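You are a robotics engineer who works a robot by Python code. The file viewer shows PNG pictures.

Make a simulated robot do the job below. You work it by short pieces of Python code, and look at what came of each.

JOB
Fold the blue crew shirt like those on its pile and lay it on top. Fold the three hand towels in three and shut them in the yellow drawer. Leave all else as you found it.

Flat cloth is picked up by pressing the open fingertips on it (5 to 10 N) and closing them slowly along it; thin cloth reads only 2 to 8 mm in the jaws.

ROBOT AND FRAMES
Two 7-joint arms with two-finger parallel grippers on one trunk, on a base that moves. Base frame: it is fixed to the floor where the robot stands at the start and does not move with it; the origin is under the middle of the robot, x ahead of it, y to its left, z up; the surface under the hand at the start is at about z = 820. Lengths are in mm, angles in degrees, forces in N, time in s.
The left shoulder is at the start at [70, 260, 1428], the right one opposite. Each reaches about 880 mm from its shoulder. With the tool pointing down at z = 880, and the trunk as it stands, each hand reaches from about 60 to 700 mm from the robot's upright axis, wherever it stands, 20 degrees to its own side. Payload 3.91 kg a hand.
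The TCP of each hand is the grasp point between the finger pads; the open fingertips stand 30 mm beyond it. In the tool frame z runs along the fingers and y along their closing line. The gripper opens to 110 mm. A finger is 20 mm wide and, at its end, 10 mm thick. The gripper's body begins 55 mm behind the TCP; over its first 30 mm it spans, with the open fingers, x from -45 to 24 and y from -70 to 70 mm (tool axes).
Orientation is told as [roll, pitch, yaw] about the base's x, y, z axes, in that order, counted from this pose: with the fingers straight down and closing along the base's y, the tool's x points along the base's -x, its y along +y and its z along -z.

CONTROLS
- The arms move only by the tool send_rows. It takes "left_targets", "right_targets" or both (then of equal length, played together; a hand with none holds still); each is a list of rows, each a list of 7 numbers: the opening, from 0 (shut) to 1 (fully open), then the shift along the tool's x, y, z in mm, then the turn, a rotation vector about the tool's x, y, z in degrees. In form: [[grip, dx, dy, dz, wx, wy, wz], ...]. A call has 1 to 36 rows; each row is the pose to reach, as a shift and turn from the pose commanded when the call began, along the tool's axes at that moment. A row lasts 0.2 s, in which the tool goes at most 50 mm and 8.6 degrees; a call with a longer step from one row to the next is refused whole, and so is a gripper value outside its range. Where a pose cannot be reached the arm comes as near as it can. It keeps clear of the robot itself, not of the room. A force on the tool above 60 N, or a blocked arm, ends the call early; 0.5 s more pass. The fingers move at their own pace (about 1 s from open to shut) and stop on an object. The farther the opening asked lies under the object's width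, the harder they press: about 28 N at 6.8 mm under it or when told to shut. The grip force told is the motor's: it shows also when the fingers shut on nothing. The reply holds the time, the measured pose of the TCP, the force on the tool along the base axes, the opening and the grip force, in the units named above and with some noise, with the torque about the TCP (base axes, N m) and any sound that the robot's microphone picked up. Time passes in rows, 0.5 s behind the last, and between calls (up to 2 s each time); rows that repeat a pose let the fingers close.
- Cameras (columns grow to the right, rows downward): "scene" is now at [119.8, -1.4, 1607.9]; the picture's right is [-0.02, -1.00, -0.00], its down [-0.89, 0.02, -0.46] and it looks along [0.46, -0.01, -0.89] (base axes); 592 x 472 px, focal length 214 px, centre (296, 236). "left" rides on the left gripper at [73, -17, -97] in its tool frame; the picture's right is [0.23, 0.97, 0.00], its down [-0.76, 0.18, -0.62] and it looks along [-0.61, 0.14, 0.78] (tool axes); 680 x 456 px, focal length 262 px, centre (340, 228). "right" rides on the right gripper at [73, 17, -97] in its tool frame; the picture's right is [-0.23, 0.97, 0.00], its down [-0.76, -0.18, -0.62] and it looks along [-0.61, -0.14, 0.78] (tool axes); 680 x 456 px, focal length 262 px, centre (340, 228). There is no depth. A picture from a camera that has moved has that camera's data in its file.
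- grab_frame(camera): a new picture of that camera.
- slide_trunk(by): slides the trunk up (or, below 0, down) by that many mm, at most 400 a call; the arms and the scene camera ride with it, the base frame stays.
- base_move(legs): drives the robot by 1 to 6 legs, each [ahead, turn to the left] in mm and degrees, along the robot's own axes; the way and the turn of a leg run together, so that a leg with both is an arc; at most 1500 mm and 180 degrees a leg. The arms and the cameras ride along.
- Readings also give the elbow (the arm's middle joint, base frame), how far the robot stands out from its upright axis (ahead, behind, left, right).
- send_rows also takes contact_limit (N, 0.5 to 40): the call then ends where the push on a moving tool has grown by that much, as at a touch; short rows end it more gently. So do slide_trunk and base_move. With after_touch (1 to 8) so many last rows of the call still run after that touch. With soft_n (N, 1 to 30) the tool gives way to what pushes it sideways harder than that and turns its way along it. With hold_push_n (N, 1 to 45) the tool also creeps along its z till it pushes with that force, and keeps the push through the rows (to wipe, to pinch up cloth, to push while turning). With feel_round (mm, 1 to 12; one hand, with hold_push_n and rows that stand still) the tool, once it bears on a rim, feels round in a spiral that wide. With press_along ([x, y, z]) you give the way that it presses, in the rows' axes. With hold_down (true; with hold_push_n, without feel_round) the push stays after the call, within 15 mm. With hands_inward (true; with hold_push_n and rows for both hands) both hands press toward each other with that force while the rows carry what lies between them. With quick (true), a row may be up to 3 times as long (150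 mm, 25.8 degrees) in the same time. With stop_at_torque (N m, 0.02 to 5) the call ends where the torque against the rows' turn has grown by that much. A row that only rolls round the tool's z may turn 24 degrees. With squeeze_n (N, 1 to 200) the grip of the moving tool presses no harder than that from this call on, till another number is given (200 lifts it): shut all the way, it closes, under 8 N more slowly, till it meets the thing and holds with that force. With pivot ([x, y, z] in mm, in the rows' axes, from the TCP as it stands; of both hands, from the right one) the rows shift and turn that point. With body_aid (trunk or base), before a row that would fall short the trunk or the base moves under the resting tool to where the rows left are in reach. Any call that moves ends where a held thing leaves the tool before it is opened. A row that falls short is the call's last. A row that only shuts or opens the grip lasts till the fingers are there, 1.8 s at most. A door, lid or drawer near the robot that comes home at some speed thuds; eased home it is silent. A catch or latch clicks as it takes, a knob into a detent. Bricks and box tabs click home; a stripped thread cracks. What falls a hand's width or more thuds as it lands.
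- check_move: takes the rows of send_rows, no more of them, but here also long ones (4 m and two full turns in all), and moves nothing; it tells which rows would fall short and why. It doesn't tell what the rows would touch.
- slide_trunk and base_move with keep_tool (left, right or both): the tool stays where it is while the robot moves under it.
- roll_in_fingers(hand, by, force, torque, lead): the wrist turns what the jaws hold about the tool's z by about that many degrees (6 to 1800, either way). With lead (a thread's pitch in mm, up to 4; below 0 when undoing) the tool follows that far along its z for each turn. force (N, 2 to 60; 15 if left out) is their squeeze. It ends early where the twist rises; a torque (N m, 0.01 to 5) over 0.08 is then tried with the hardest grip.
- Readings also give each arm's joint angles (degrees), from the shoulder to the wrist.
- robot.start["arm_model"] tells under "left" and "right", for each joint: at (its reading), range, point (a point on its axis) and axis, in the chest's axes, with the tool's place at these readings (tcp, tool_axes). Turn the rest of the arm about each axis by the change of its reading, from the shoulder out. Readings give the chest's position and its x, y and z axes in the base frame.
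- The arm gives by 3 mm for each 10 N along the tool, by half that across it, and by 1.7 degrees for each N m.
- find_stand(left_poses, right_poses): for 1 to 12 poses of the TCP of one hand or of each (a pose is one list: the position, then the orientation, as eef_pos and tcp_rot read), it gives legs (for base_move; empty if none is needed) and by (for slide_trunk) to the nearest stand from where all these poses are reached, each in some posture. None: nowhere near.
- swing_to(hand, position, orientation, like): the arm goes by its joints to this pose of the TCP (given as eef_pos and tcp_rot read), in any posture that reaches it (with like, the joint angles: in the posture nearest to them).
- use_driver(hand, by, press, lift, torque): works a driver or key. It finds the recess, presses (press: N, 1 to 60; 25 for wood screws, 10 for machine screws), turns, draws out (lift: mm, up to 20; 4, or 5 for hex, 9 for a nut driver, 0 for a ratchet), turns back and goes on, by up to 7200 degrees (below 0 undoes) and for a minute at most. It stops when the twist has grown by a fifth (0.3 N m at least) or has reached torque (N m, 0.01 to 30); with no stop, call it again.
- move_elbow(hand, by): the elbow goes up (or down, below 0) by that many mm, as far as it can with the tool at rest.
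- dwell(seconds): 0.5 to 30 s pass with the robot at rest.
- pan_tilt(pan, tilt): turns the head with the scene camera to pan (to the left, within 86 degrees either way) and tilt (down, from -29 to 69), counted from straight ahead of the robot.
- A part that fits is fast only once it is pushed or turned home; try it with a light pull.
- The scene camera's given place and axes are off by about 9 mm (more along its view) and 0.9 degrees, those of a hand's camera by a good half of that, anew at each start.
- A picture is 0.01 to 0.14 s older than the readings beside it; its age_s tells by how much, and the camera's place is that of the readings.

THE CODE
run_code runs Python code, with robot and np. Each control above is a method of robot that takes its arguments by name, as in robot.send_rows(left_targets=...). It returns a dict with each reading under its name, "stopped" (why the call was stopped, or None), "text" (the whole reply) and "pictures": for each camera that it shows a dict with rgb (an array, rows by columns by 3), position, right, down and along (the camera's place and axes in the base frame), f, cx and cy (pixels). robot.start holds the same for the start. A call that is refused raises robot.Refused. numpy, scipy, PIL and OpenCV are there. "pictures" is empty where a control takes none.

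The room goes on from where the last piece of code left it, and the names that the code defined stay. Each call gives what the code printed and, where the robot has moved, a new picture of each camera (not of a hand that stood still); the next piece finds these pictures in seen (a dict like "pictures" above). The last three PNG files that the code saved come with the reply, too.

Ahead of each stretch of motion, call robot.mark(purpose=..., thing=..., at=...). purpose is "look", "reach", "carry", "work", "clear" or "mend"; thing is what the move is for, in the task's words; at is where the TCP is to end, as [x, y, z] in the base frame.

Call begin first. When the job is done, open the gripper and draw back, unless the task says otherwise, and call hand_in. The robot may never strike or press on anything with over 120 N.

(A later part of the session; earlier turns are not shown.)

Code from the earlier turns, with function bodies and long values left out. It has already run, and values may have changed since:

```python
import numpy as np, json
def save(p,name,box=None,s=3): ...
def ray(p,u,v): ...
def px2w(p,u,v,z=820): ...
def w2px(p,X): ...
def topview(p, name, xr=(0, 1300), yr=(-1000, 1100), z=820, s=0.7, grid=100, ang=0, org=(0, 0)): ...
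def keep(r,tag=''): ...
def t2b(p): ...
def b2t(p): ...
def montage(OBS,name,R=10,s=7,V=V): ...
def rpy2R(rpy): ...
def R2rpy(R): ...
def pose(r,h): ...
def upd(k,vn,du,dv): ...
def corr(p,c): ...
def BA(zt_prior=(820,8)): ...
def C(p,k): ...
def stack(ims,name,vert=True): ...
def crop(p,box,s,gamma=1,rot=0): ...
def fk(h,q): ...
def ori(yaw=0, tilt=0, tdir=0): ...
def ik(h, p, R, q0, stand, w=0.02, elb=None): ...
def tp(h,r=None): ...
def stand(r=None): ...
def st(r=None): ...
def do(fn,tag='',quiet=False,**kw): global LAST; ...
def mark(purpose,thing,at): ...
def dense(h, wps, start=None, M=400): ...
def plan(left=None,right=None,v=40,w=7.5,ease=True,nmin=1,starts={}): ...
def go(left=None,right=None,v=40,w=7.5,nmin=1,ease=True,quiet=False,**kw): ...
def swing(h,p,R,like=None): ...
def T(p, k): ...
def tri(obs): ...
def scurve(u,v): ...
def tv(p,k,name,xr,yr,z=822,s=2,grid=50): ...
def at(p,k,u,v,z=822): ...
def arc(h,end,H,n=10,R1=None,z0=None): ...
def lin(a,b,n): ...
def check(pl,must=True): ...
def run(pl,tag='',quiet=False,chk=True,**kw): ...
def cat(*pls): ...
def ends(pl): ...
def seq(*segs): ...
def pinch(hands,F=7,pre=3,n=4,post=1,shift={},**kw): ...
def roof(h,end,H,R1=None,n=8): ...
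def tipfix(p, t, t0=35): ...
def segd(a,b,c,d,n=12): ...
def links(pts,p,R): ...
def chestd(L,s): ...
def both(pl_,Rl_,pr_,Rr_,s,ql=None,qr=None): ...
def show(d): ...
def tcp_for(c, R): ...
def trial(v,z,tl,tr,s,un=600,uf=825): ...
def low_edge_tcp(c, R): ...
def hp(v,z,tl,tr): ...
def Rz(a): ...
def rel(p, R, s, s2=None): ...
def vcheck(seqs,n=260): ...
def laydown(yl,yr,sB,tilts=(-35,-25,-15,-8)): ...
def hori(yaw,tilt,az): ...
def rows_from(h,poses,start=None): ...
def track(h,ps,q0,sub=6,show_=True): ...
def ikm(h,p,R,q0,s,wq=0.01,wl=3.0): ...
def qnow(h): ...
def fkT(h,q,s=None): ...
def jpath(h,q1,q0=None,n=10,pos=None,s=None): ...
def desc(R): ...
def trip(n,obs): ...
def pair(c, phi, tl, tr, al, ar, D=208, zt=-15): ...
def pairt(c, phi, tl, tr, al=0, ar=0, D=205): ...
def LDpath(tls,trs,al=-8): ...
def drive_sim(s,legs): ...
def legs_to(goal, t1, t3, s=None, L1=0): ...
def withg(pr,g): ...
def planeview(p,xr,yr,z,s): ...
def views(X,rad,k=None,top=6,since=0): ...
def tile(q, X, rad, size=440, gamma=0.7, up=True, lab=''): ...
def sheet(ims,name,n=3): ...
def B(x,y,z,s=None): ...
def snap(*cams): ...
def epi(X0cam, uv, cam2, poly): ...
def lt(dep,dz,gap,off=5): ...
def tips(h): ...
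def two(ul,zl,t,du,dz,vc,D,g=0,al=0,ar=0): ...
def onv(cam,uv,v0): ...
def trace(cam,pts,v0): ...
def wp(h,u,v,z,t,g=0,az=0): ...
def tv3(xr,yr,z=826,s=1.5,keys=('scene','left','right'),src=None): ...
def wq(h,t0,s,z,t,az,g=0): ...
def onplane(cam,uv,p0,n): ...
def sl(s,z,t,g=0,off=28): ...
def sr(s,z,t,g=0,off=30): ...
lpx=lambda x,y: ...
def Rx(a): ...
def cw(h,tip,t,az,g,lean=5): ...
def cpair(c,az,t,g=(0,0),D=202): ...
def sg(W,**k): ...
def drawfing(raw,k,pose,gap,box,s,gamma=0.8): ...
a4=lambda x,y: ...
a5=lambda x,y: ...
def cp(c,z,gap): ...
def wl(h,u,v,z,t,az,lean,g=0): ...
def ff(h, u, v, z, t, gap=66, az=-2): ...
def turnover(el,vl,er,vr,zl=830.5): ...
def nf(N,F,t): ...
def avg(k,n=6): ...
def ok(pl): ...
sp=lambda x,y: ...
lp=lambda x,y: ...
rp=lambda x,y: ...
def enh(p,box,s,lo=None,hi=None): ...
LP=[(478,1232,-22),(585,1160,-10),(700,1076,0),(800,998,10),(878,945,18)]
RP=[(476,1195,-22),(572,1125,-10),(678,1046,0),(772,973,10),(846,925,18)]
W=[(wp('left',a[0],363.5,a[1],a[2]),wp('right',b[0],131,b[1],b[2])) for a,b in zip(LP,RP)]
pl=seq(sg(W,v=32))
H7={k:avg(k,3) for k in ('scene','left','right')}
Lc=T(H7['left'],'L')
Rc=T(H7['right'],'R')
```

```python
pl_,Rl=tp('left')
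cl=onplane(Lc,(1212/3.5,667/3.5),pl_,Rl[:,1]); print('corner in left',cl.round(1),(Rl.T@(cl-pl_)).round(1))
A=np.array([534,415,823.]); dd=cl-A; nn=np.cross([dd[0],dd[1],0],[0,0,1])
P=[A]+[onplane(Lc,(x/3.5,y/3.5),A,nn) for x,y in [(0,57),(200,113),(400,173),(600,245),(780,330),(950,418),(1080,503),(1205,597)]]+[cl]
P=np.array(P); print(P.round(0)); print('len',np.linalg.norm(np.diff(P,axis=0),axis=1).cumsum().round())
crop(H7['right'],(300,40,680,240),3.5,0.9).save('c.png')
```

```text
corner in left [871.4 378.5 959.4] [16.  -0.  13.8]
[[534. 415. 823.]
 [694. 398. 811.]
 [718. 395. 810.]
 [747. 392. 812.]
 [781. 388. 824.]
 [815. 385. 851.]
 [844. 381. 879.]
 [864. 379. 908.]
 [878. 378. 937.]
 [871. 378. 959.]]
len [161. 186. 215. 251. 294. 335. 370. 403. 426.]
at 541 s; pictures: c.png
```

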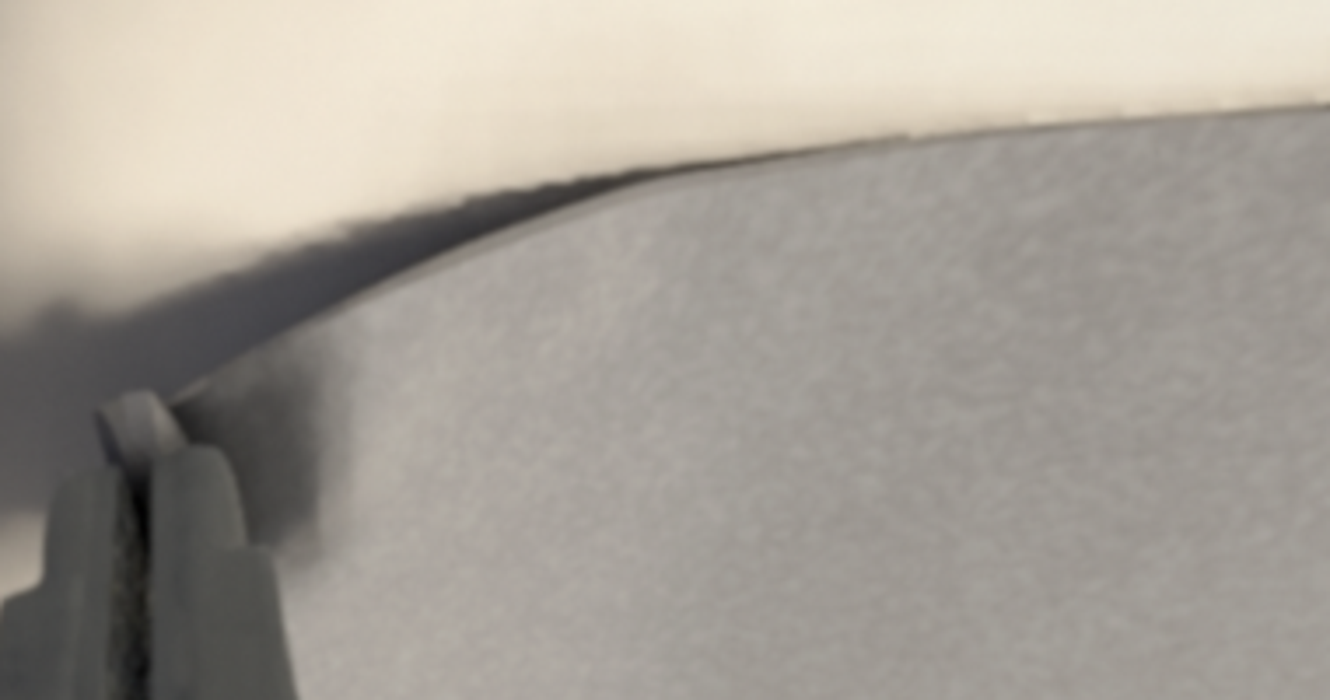

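```python
O=np.array([524.5,277.]); AZ=-5
def tw(s,t): return O+(Rz(AZ)@[s,t,0])[:2]
def wt(h,s,t,z,tilt,g=0): q=tw(s,t); return wp(h,q[0],q[1],z,tilt,g,AZ)
LP=[(314,117,931,18),(285,118,915,19),(247,119,895,21),(205,120,874,23),(170,120,856,25)]
RP=[(308,-118,912,10),(285,-119,897,2),(255,-120,882,-7),(220,-120,868,-16),(190,-121,856,-24)]
W=[(wt('left',*a),wt('right',*b)) for a,b in zip(LP,RP)]
pl=seq(sg(W,v=20,w=6))
mark('work','grey hand towel',W[-1][1][0])
r=run(pl)
```

```text
check n=12: every row is in reach
t 544.0 stopped None stand [ 189.   246.7   -0.5 1271.4]
  left [691.8 383.  882.5] [ 25.   -0.2 -95. ] F [ 1.3 -2.2 -0.2] gap 2.9 gf 27.8 elb [ 632.  586. 1262.] q [91.0, 16.0, -125.0, 113.0, -55.0, -37.0, 87.0]
  right [715.5 139.9 882.4] [23.6 -0.1 84.7] F [-0.2  0.7 -0.2] gap 3.3 gf 28.0 elb [ 634.    8. 1244.] q [89.0, -0.0, -127.0, 60.0, -66.0, 39.0, 65.0]
   left joints allow a turn about the tool's z of: [260.0, -90.0] | right joints allow a turn about the tool's z of: [120.0, -250.0] | stops so far: 1
at 544 s; pictures: scene, right, left
```

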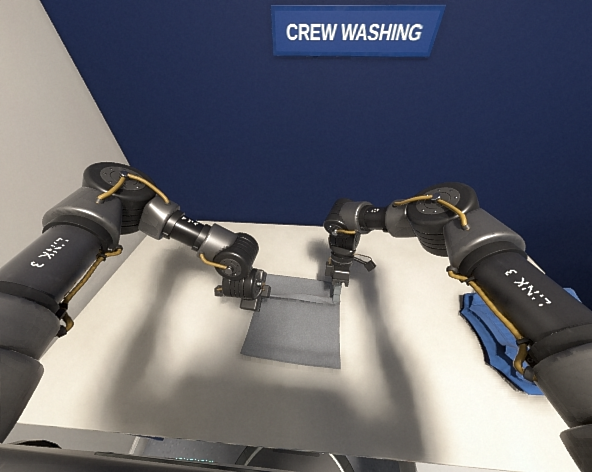

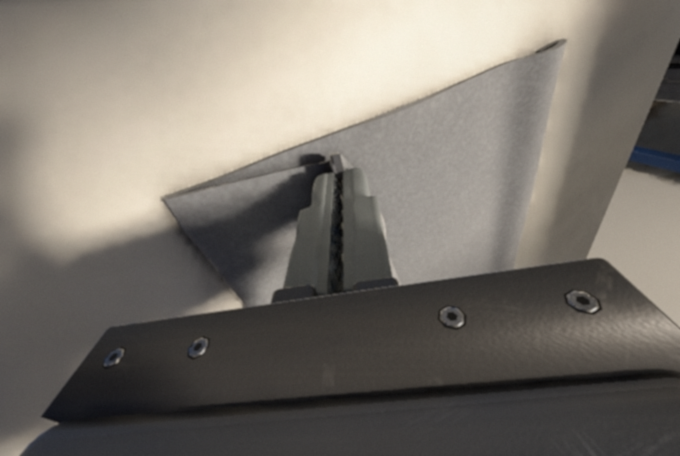

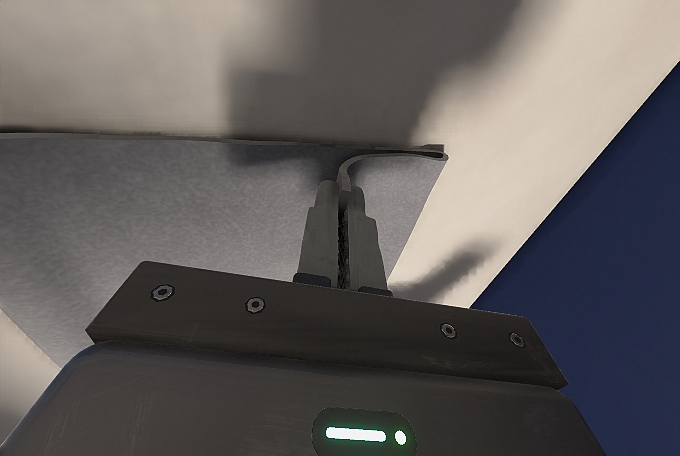

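```python
H8={k:avg(k,3) for k in ('scene','left','right')}
tv3((480,880),(60,440),z=828,s=1.5,src=H8)
crop(H8['scene'],(230,250,360,385),7,0.9).save('a.png')
stack([crop(H8['left'],(150,40,600,300),2.4,0.9),crop(H8['right'],(100,40,550,300),2.4,0.9)],'b.png')
```

```text
at 544 s; pictures: t.png, a.png, b.png
```

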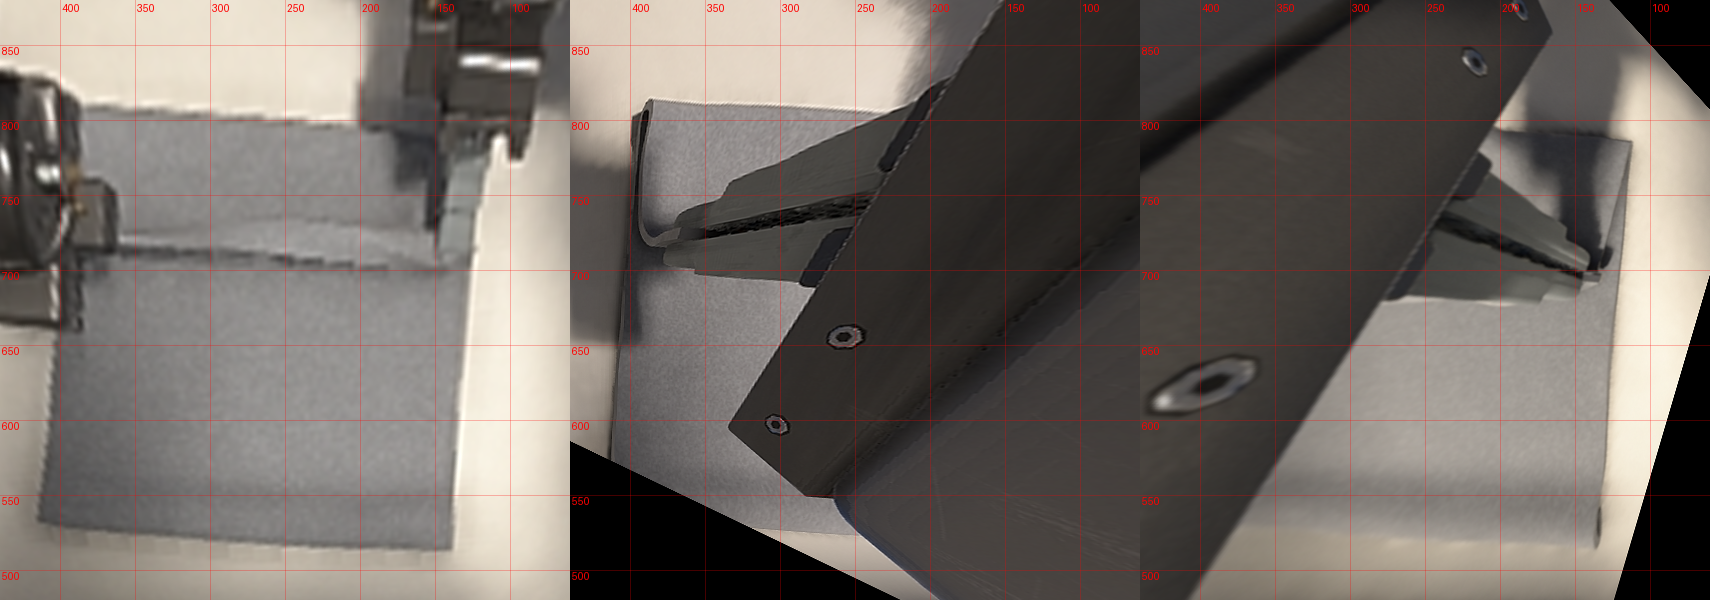

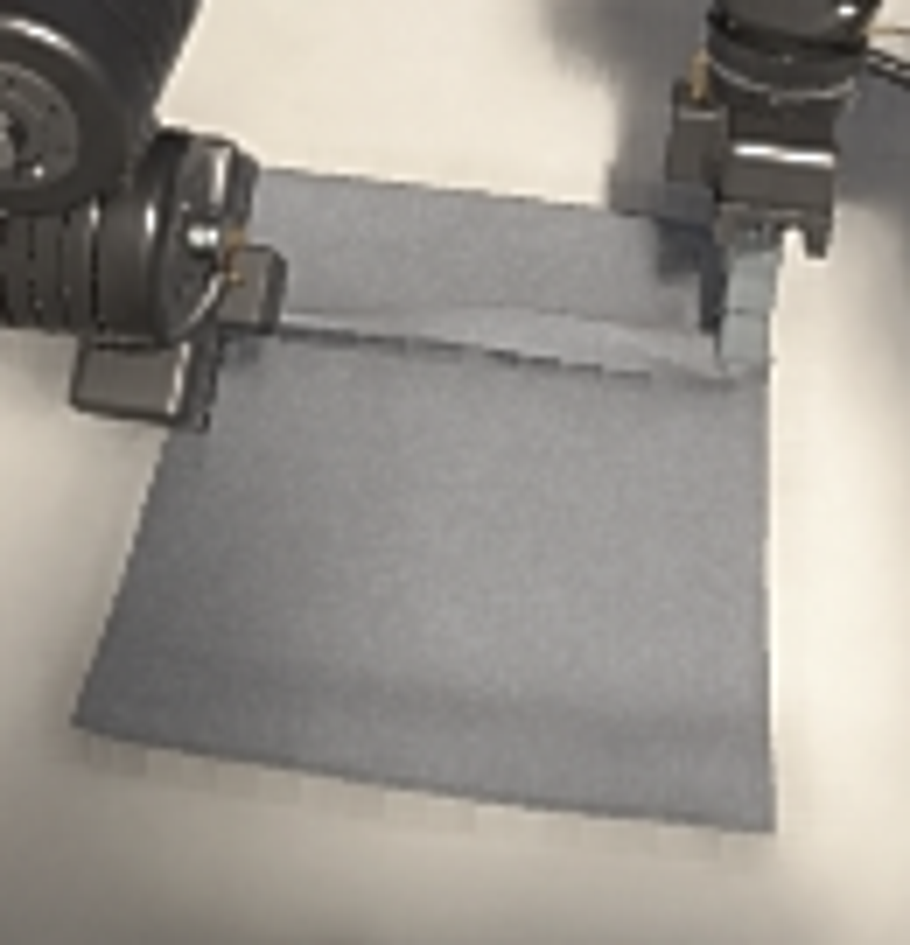

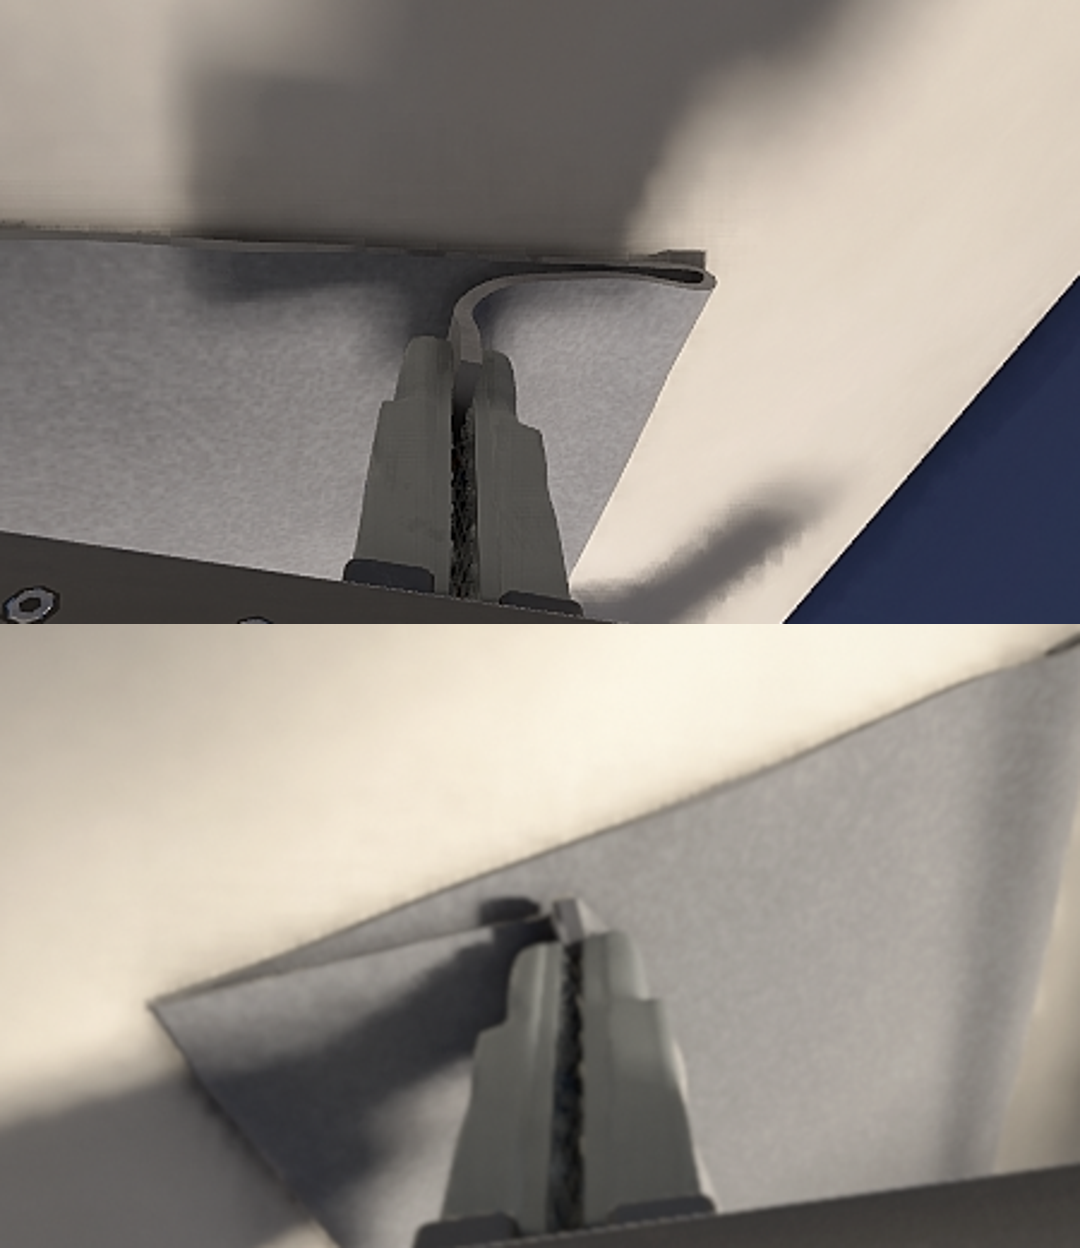

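```python
H8['right']=avg('right',8)
crop(H8['right'],(490,20,590,100),12,0.9).save('a.png')
Rc=T(H8['right'],'R'); print(Rc['position'])
tv(H8['right'],'R','b.png',(490,620),(100,200),z=826,s=8,grid=10)
```

```text
[732.03178603  69.7297792  970.28787917]
at 544 s; pictures: a.png, b.png
```

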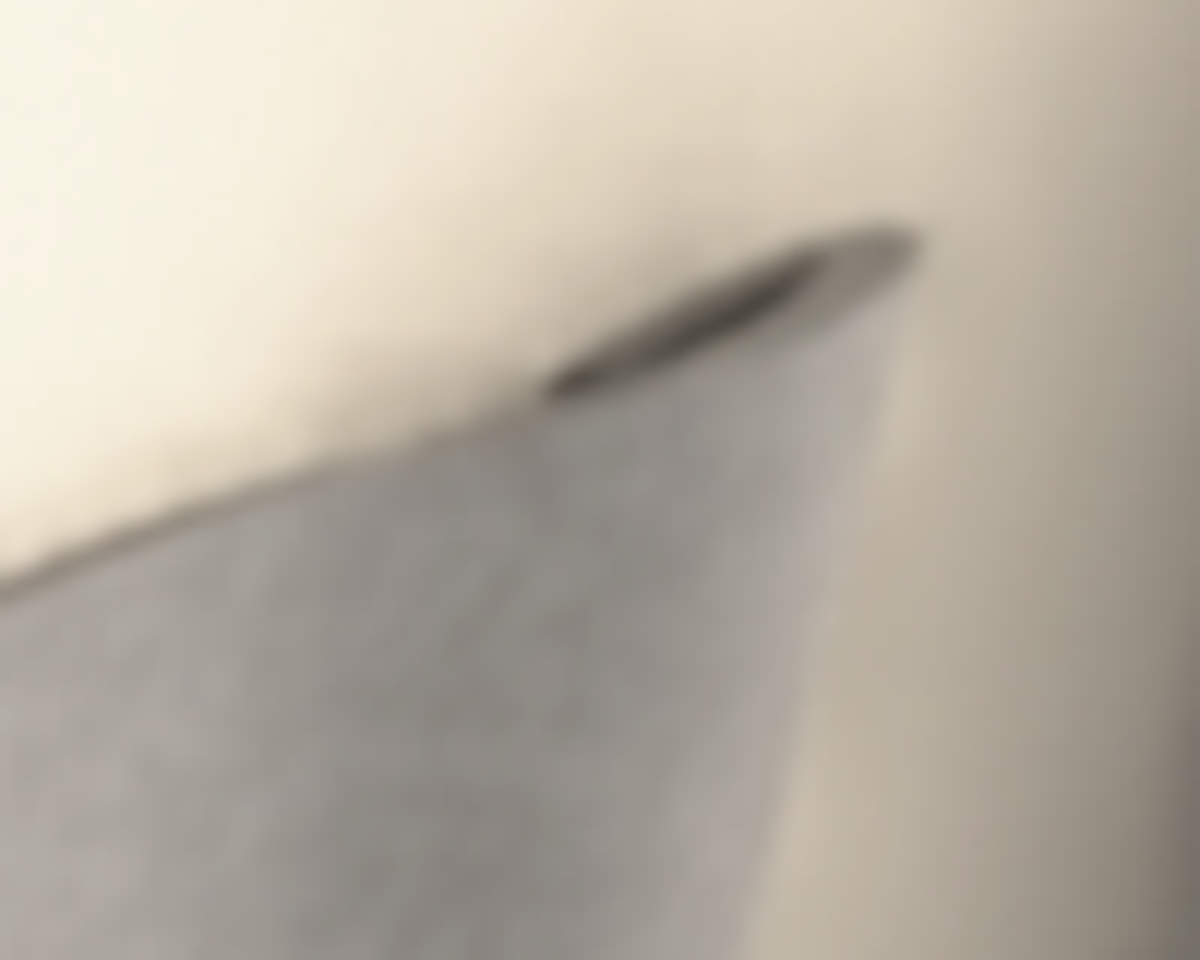

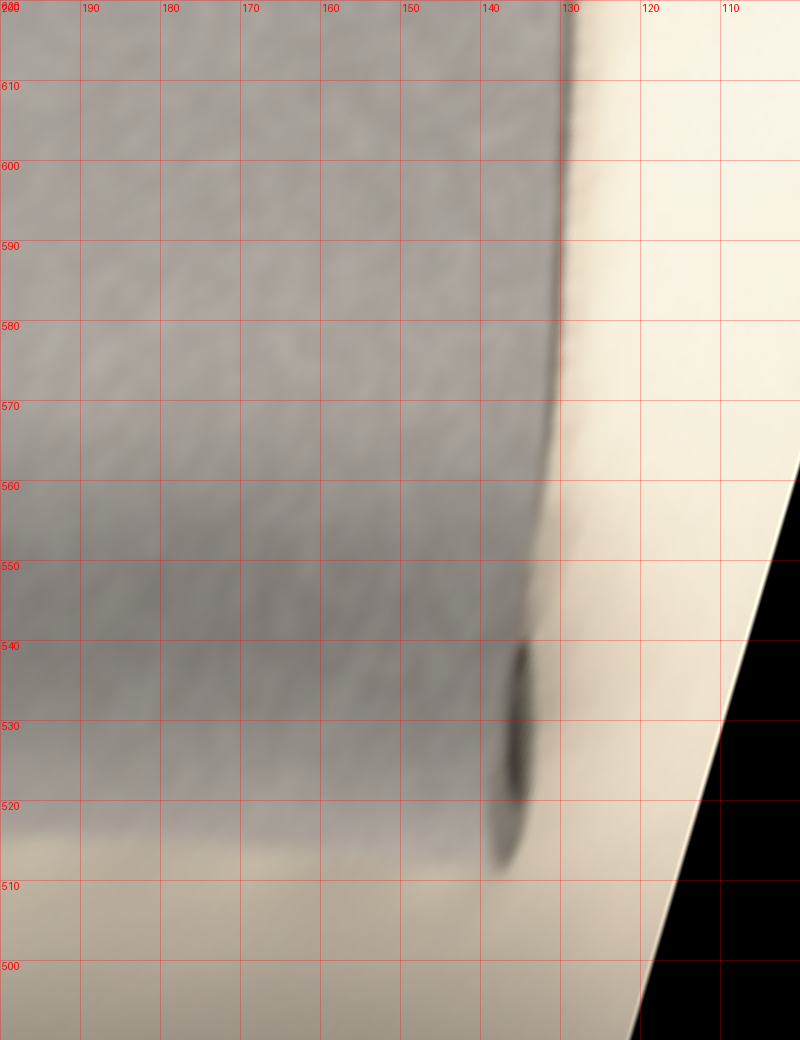

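```python
W1=[(wt('left',163,121,846,28),wt('right',191,-122,846,-25)),(wt('left',161,121,839,30),wt('right',196,-122,838,-25))]
W2=[(wt('left',158,121,842,30,0.12),wt('right',198,-122,840,-25,0.12)),(wt('left',152,121,848,28,0.3),wt('right',198,-122,848,-24,0.3))]
W3=[(wt('left',135,122,868,22,0.4),wt('right',180,-123,876,-18,0.4)),(wt('left',70,123,878,8,0.42),wt('right',90,-123,882,-7,0.42)),(wt('left',14,123,866,0,0.42),wt('right',14,-123,866,0,0.42))]
pl=seq(sg(W1,v=7,ease=False),sg(W2,v=4,ease=False),sg(W3,v=26))
print(ok(pl))
mark('work','grey hand towel',W1[-1][1][0])
n1=len(seq(sg(W1,v=7,ease=False))['left'])
run({h:p[:n1] for h,p in pl.items()},chk=False,quiet=True)
mark('reach','grey hand towel',W3[-1][1][0])
r=run({h:p[n1:] for h,p in pl.items()},chk=False)
```

```text
(True, 'check n=18: every row is in reach\n')
t 548.9 stopped None stand [ 189.1  247.1   -0.5 1272.6]
  left [549.  399.6 895.4] [  0.    0.  -95.1] F [-0.5  0.2 -0.3] gap 46.9 gf 0.0 elb [ 630.  596. 1260.] q [90.0, 18.0, -120.0, 128.0, -66.0, -17.0, 101.0]
  right [527.4 152.9 896.3] [ 0.2  0.  85.3] F [-0.1 -0.  -0.4] gap 46.3 gf 0.0 elb [ 636.  -33. 1257.] q [90.0, 6.0, -118.0, 126.0, -67.0, -16.0, 120.0]
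   left joints allow a turn about the tool's z of: [270.0, -70.0] | right joints allow a turn about the tool's z of: [50.0, -290.0] | stops so far: 1
at 549 s; pictures: scene, right, left
```

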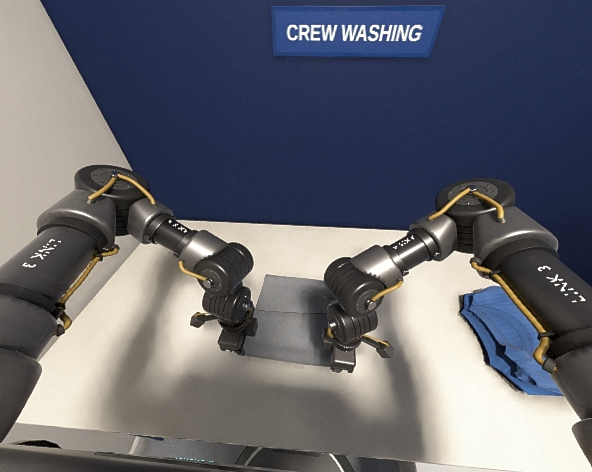

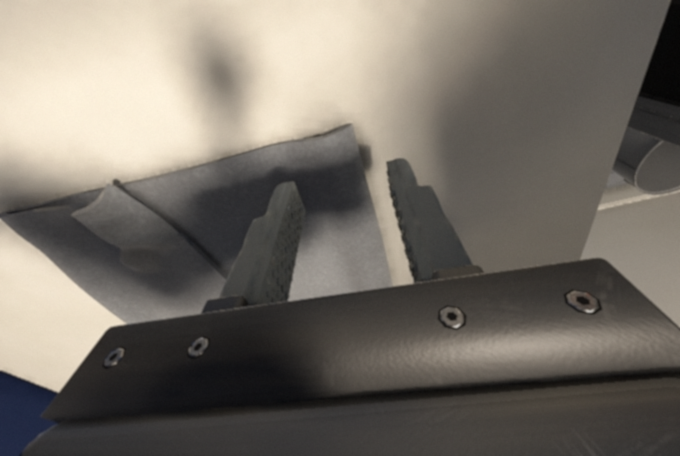

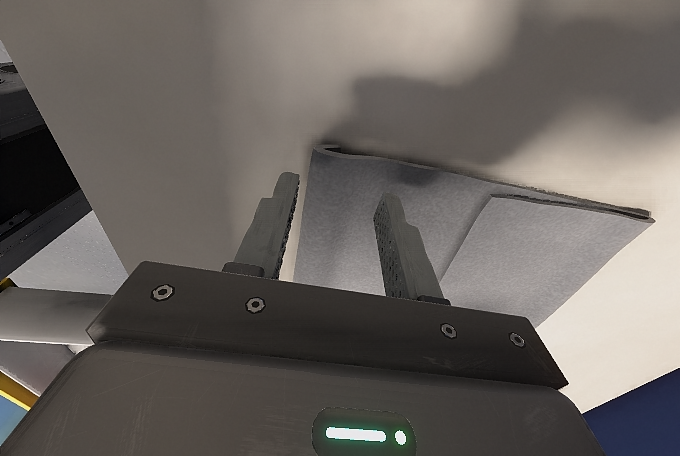

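```python
H9={k:avg(k,3) for k in ('scene','left','right')}
tv3((480,880),(60,440),z=828,s=1.5,src=H9)
crop(H9['scene'],(220,250,370,385),7,0.9).save('a.png')
stack([crop(H9['left'],(230,40,680,300),2.4,0.8),crop(H9['right'],(0,40,450,300),2.4,0.8)],'b.png')
```

```text
at 549 s; pictures: t.png, a.png, b.png
```

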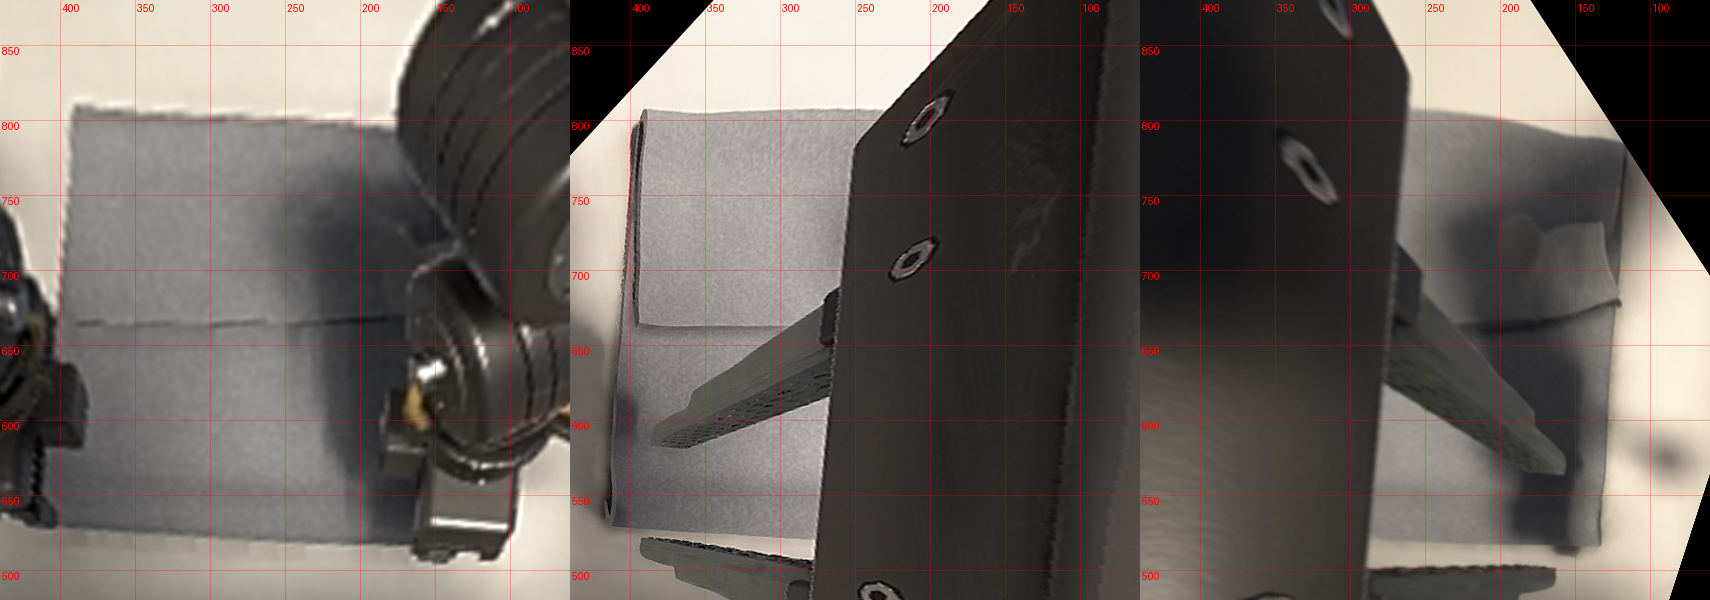

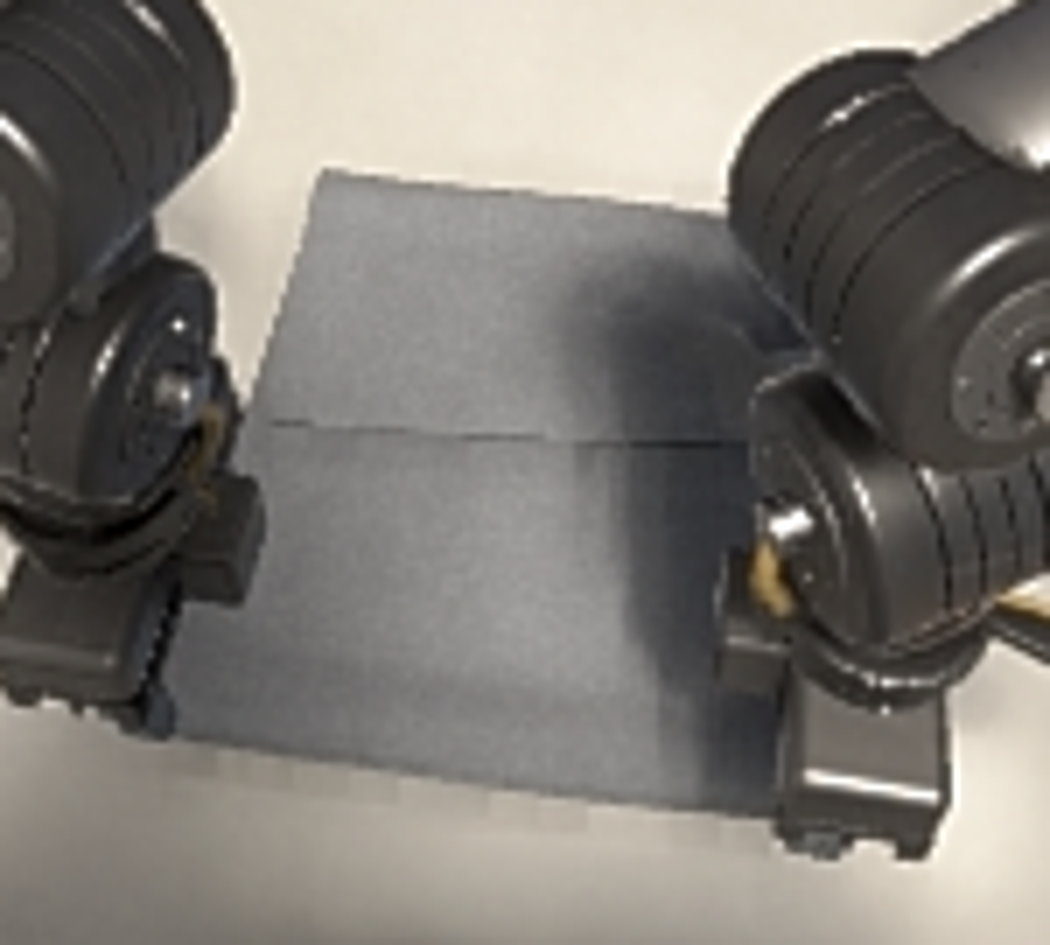

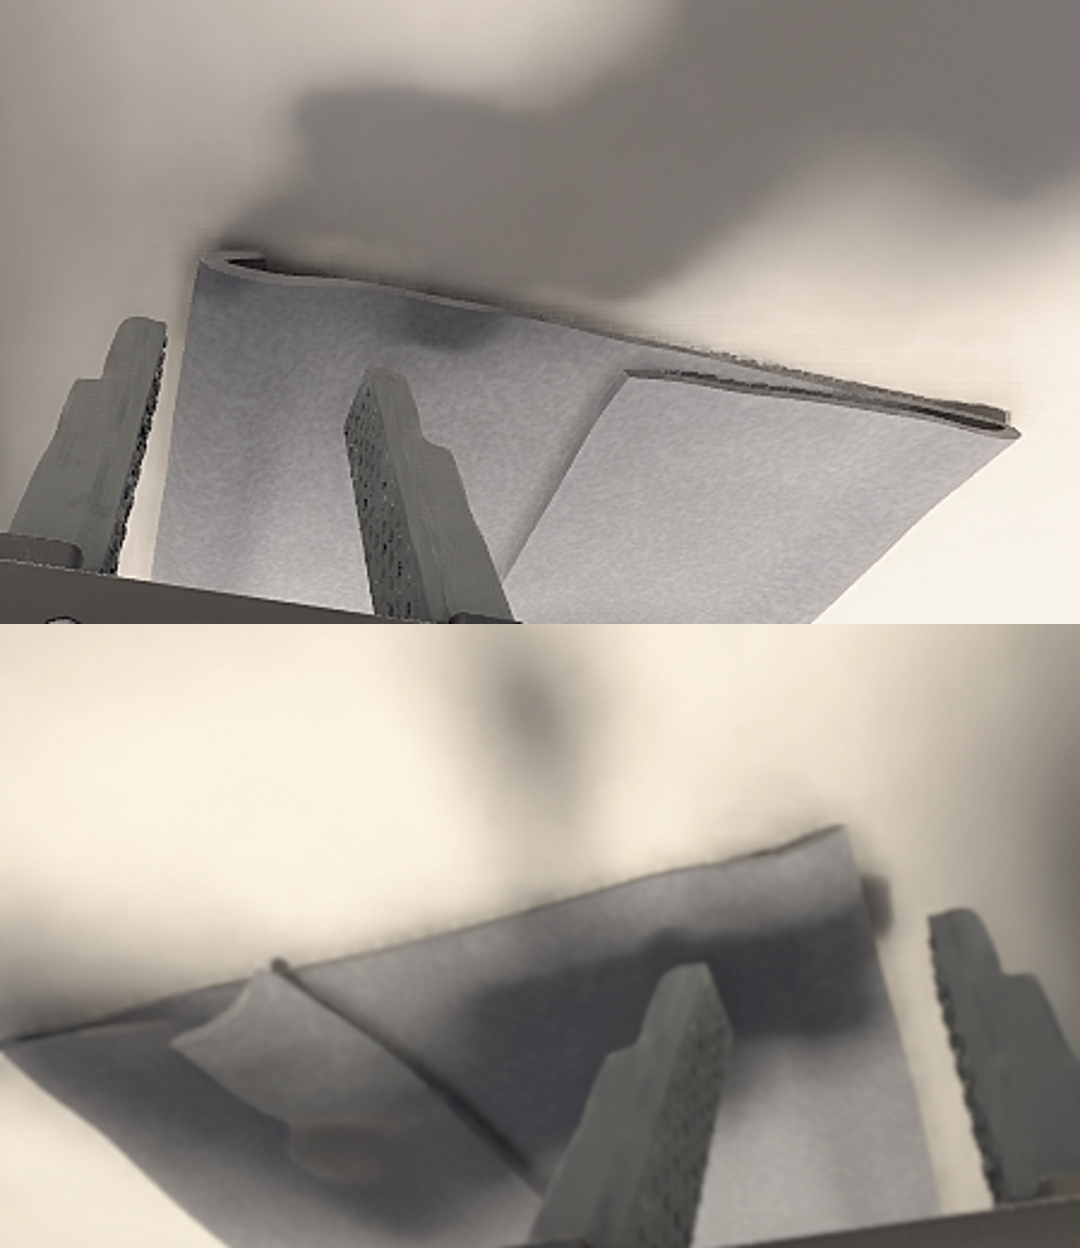

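```python
H9['right']=avg('right',10); H9['scene']=avg('scene',10)
enh(H9['right'],(0,160,200,300),7,20,150).save('a.png')
enh(H9['scene'],(295,275,350,325),18,20,130).save('b.png')
Rc=T(H9['right'],'R'); print(Rc['position'])
```

```text
[507.82780708  86.09912015 985.83753878]
at 549 s; pictures: a.png, b.png
```

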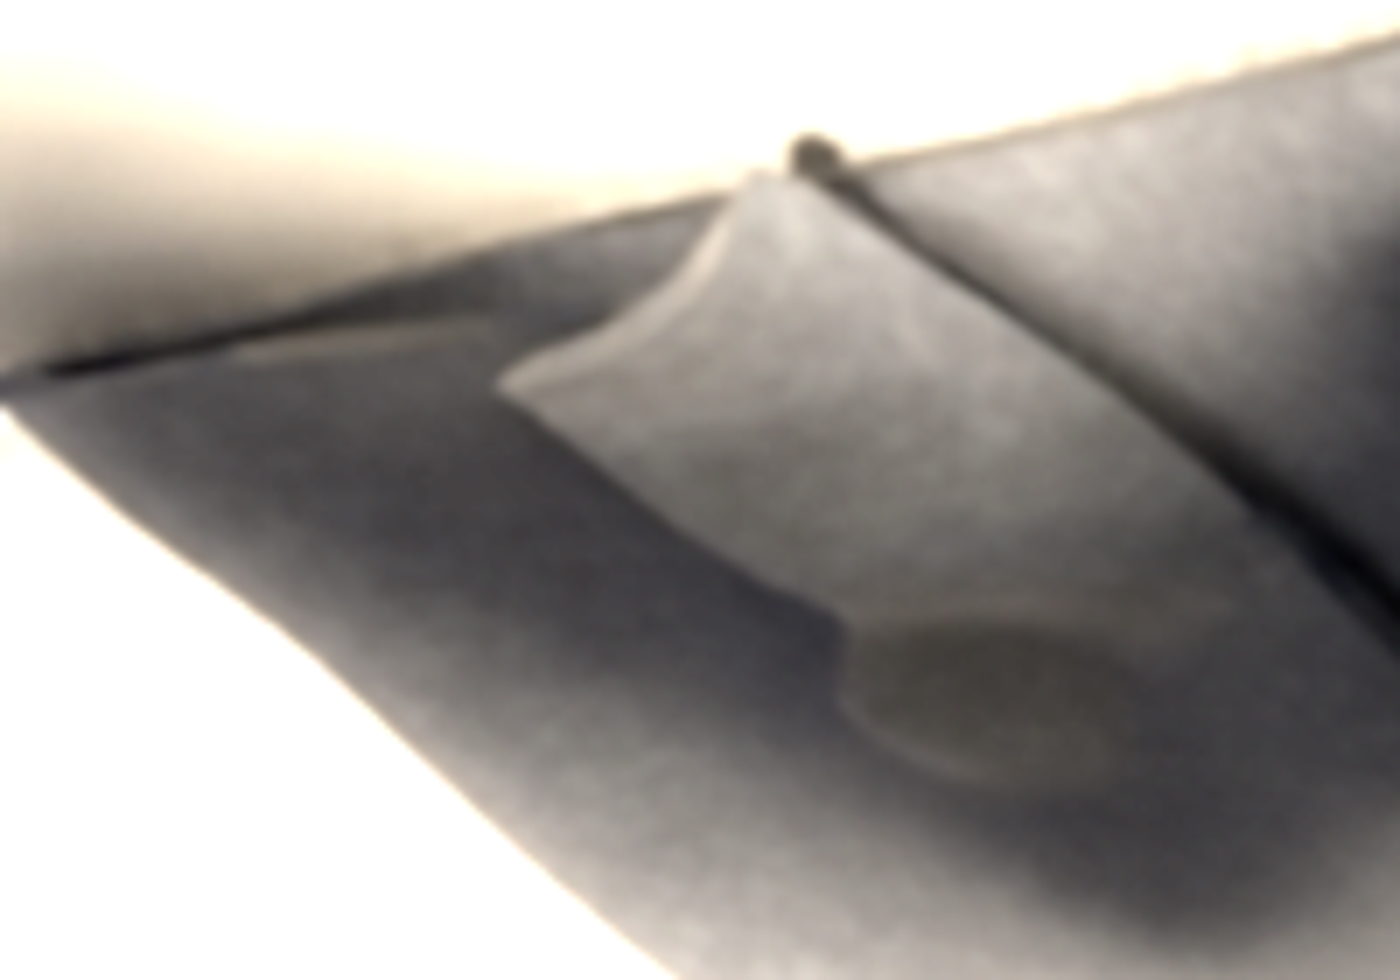

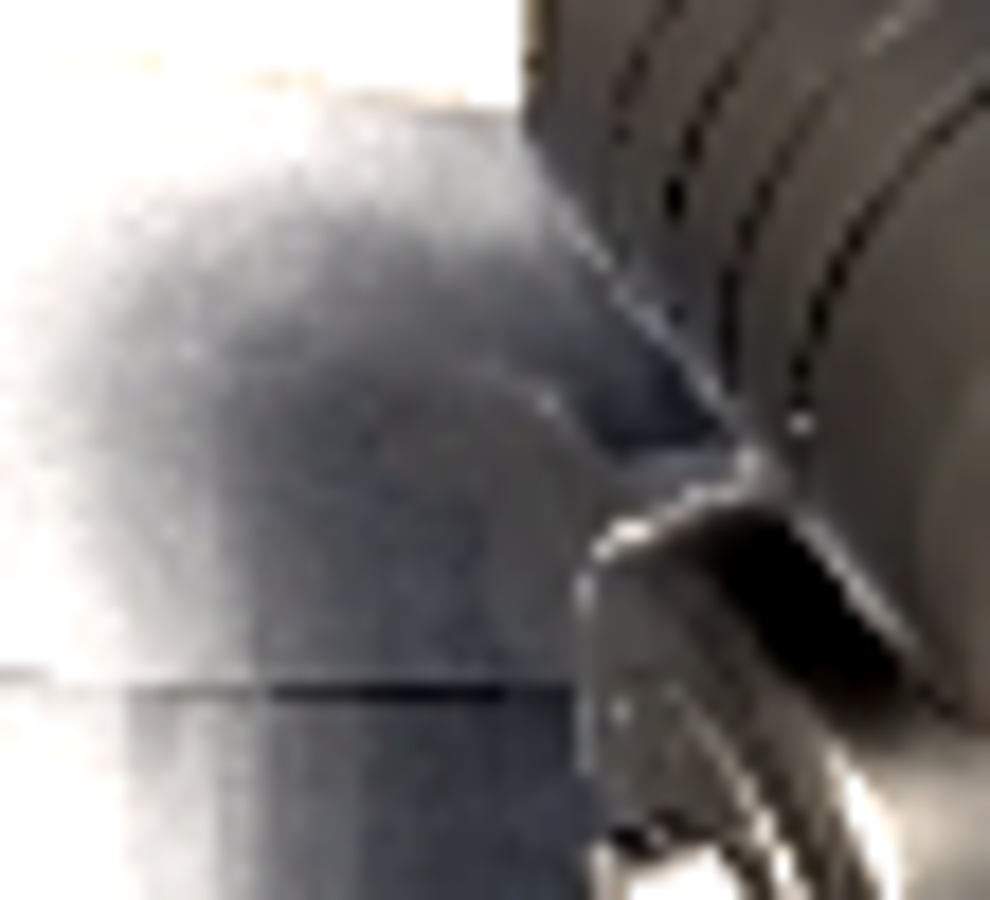

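```python
def hk(u,v,z,lean=45,gap=55):
    # far finger's tip centre at (u,v,z)
    q=np.array([u,v,z],float)-Rz(AZ)@[gap/2+5,0,0]
    return wl('right',*q,0,AZ,lean,gap/110)
W=[hk(625,130,880,22),hk(693,98,850)]
pl=plan(right=W,v=26,w=7)
mark('mend','grey hand towel',W[-1][0])
r=run(pl)
H10={k:avg(k,6) for k in ('scene','left','right')}
crop(H10['right'],(120,20,500,300),3.6,0.8).save('a.png')
crop(H10['scene'],(290,260,400,350),10,0.8).save('b.png')
```

```text
check n=8: every row is in reach
t 551.1 stopped None stand [ 189.1  247.2   -0.5 1271.8]
  left [549.7 399.5 895.6] [  0.    0.  -95.1] F [-0.1  0.7  0.1] gap 46.9 gf 0.1 elb [ 630.  596. 1260.] q [90.0, 18.0, -120.0, 128.0, -66.0, -17.0, 101.0]
  right [659.2  79.5 871.3] [  0.1 -45.2  84.8] F [ 0.4 -0.1 -0.8] gap 55.5 gf 0.0 elb [ 518. -273. 1177.] q [72.0, 47.0, -108.0, 104.0, -24.0, 7.0, 54.0]
   right joints allow a turn about the tool's z of: [120.0, -230.0] | stops so far: 1
at 551 s; pictures: scene, right, a.png, b.png
```

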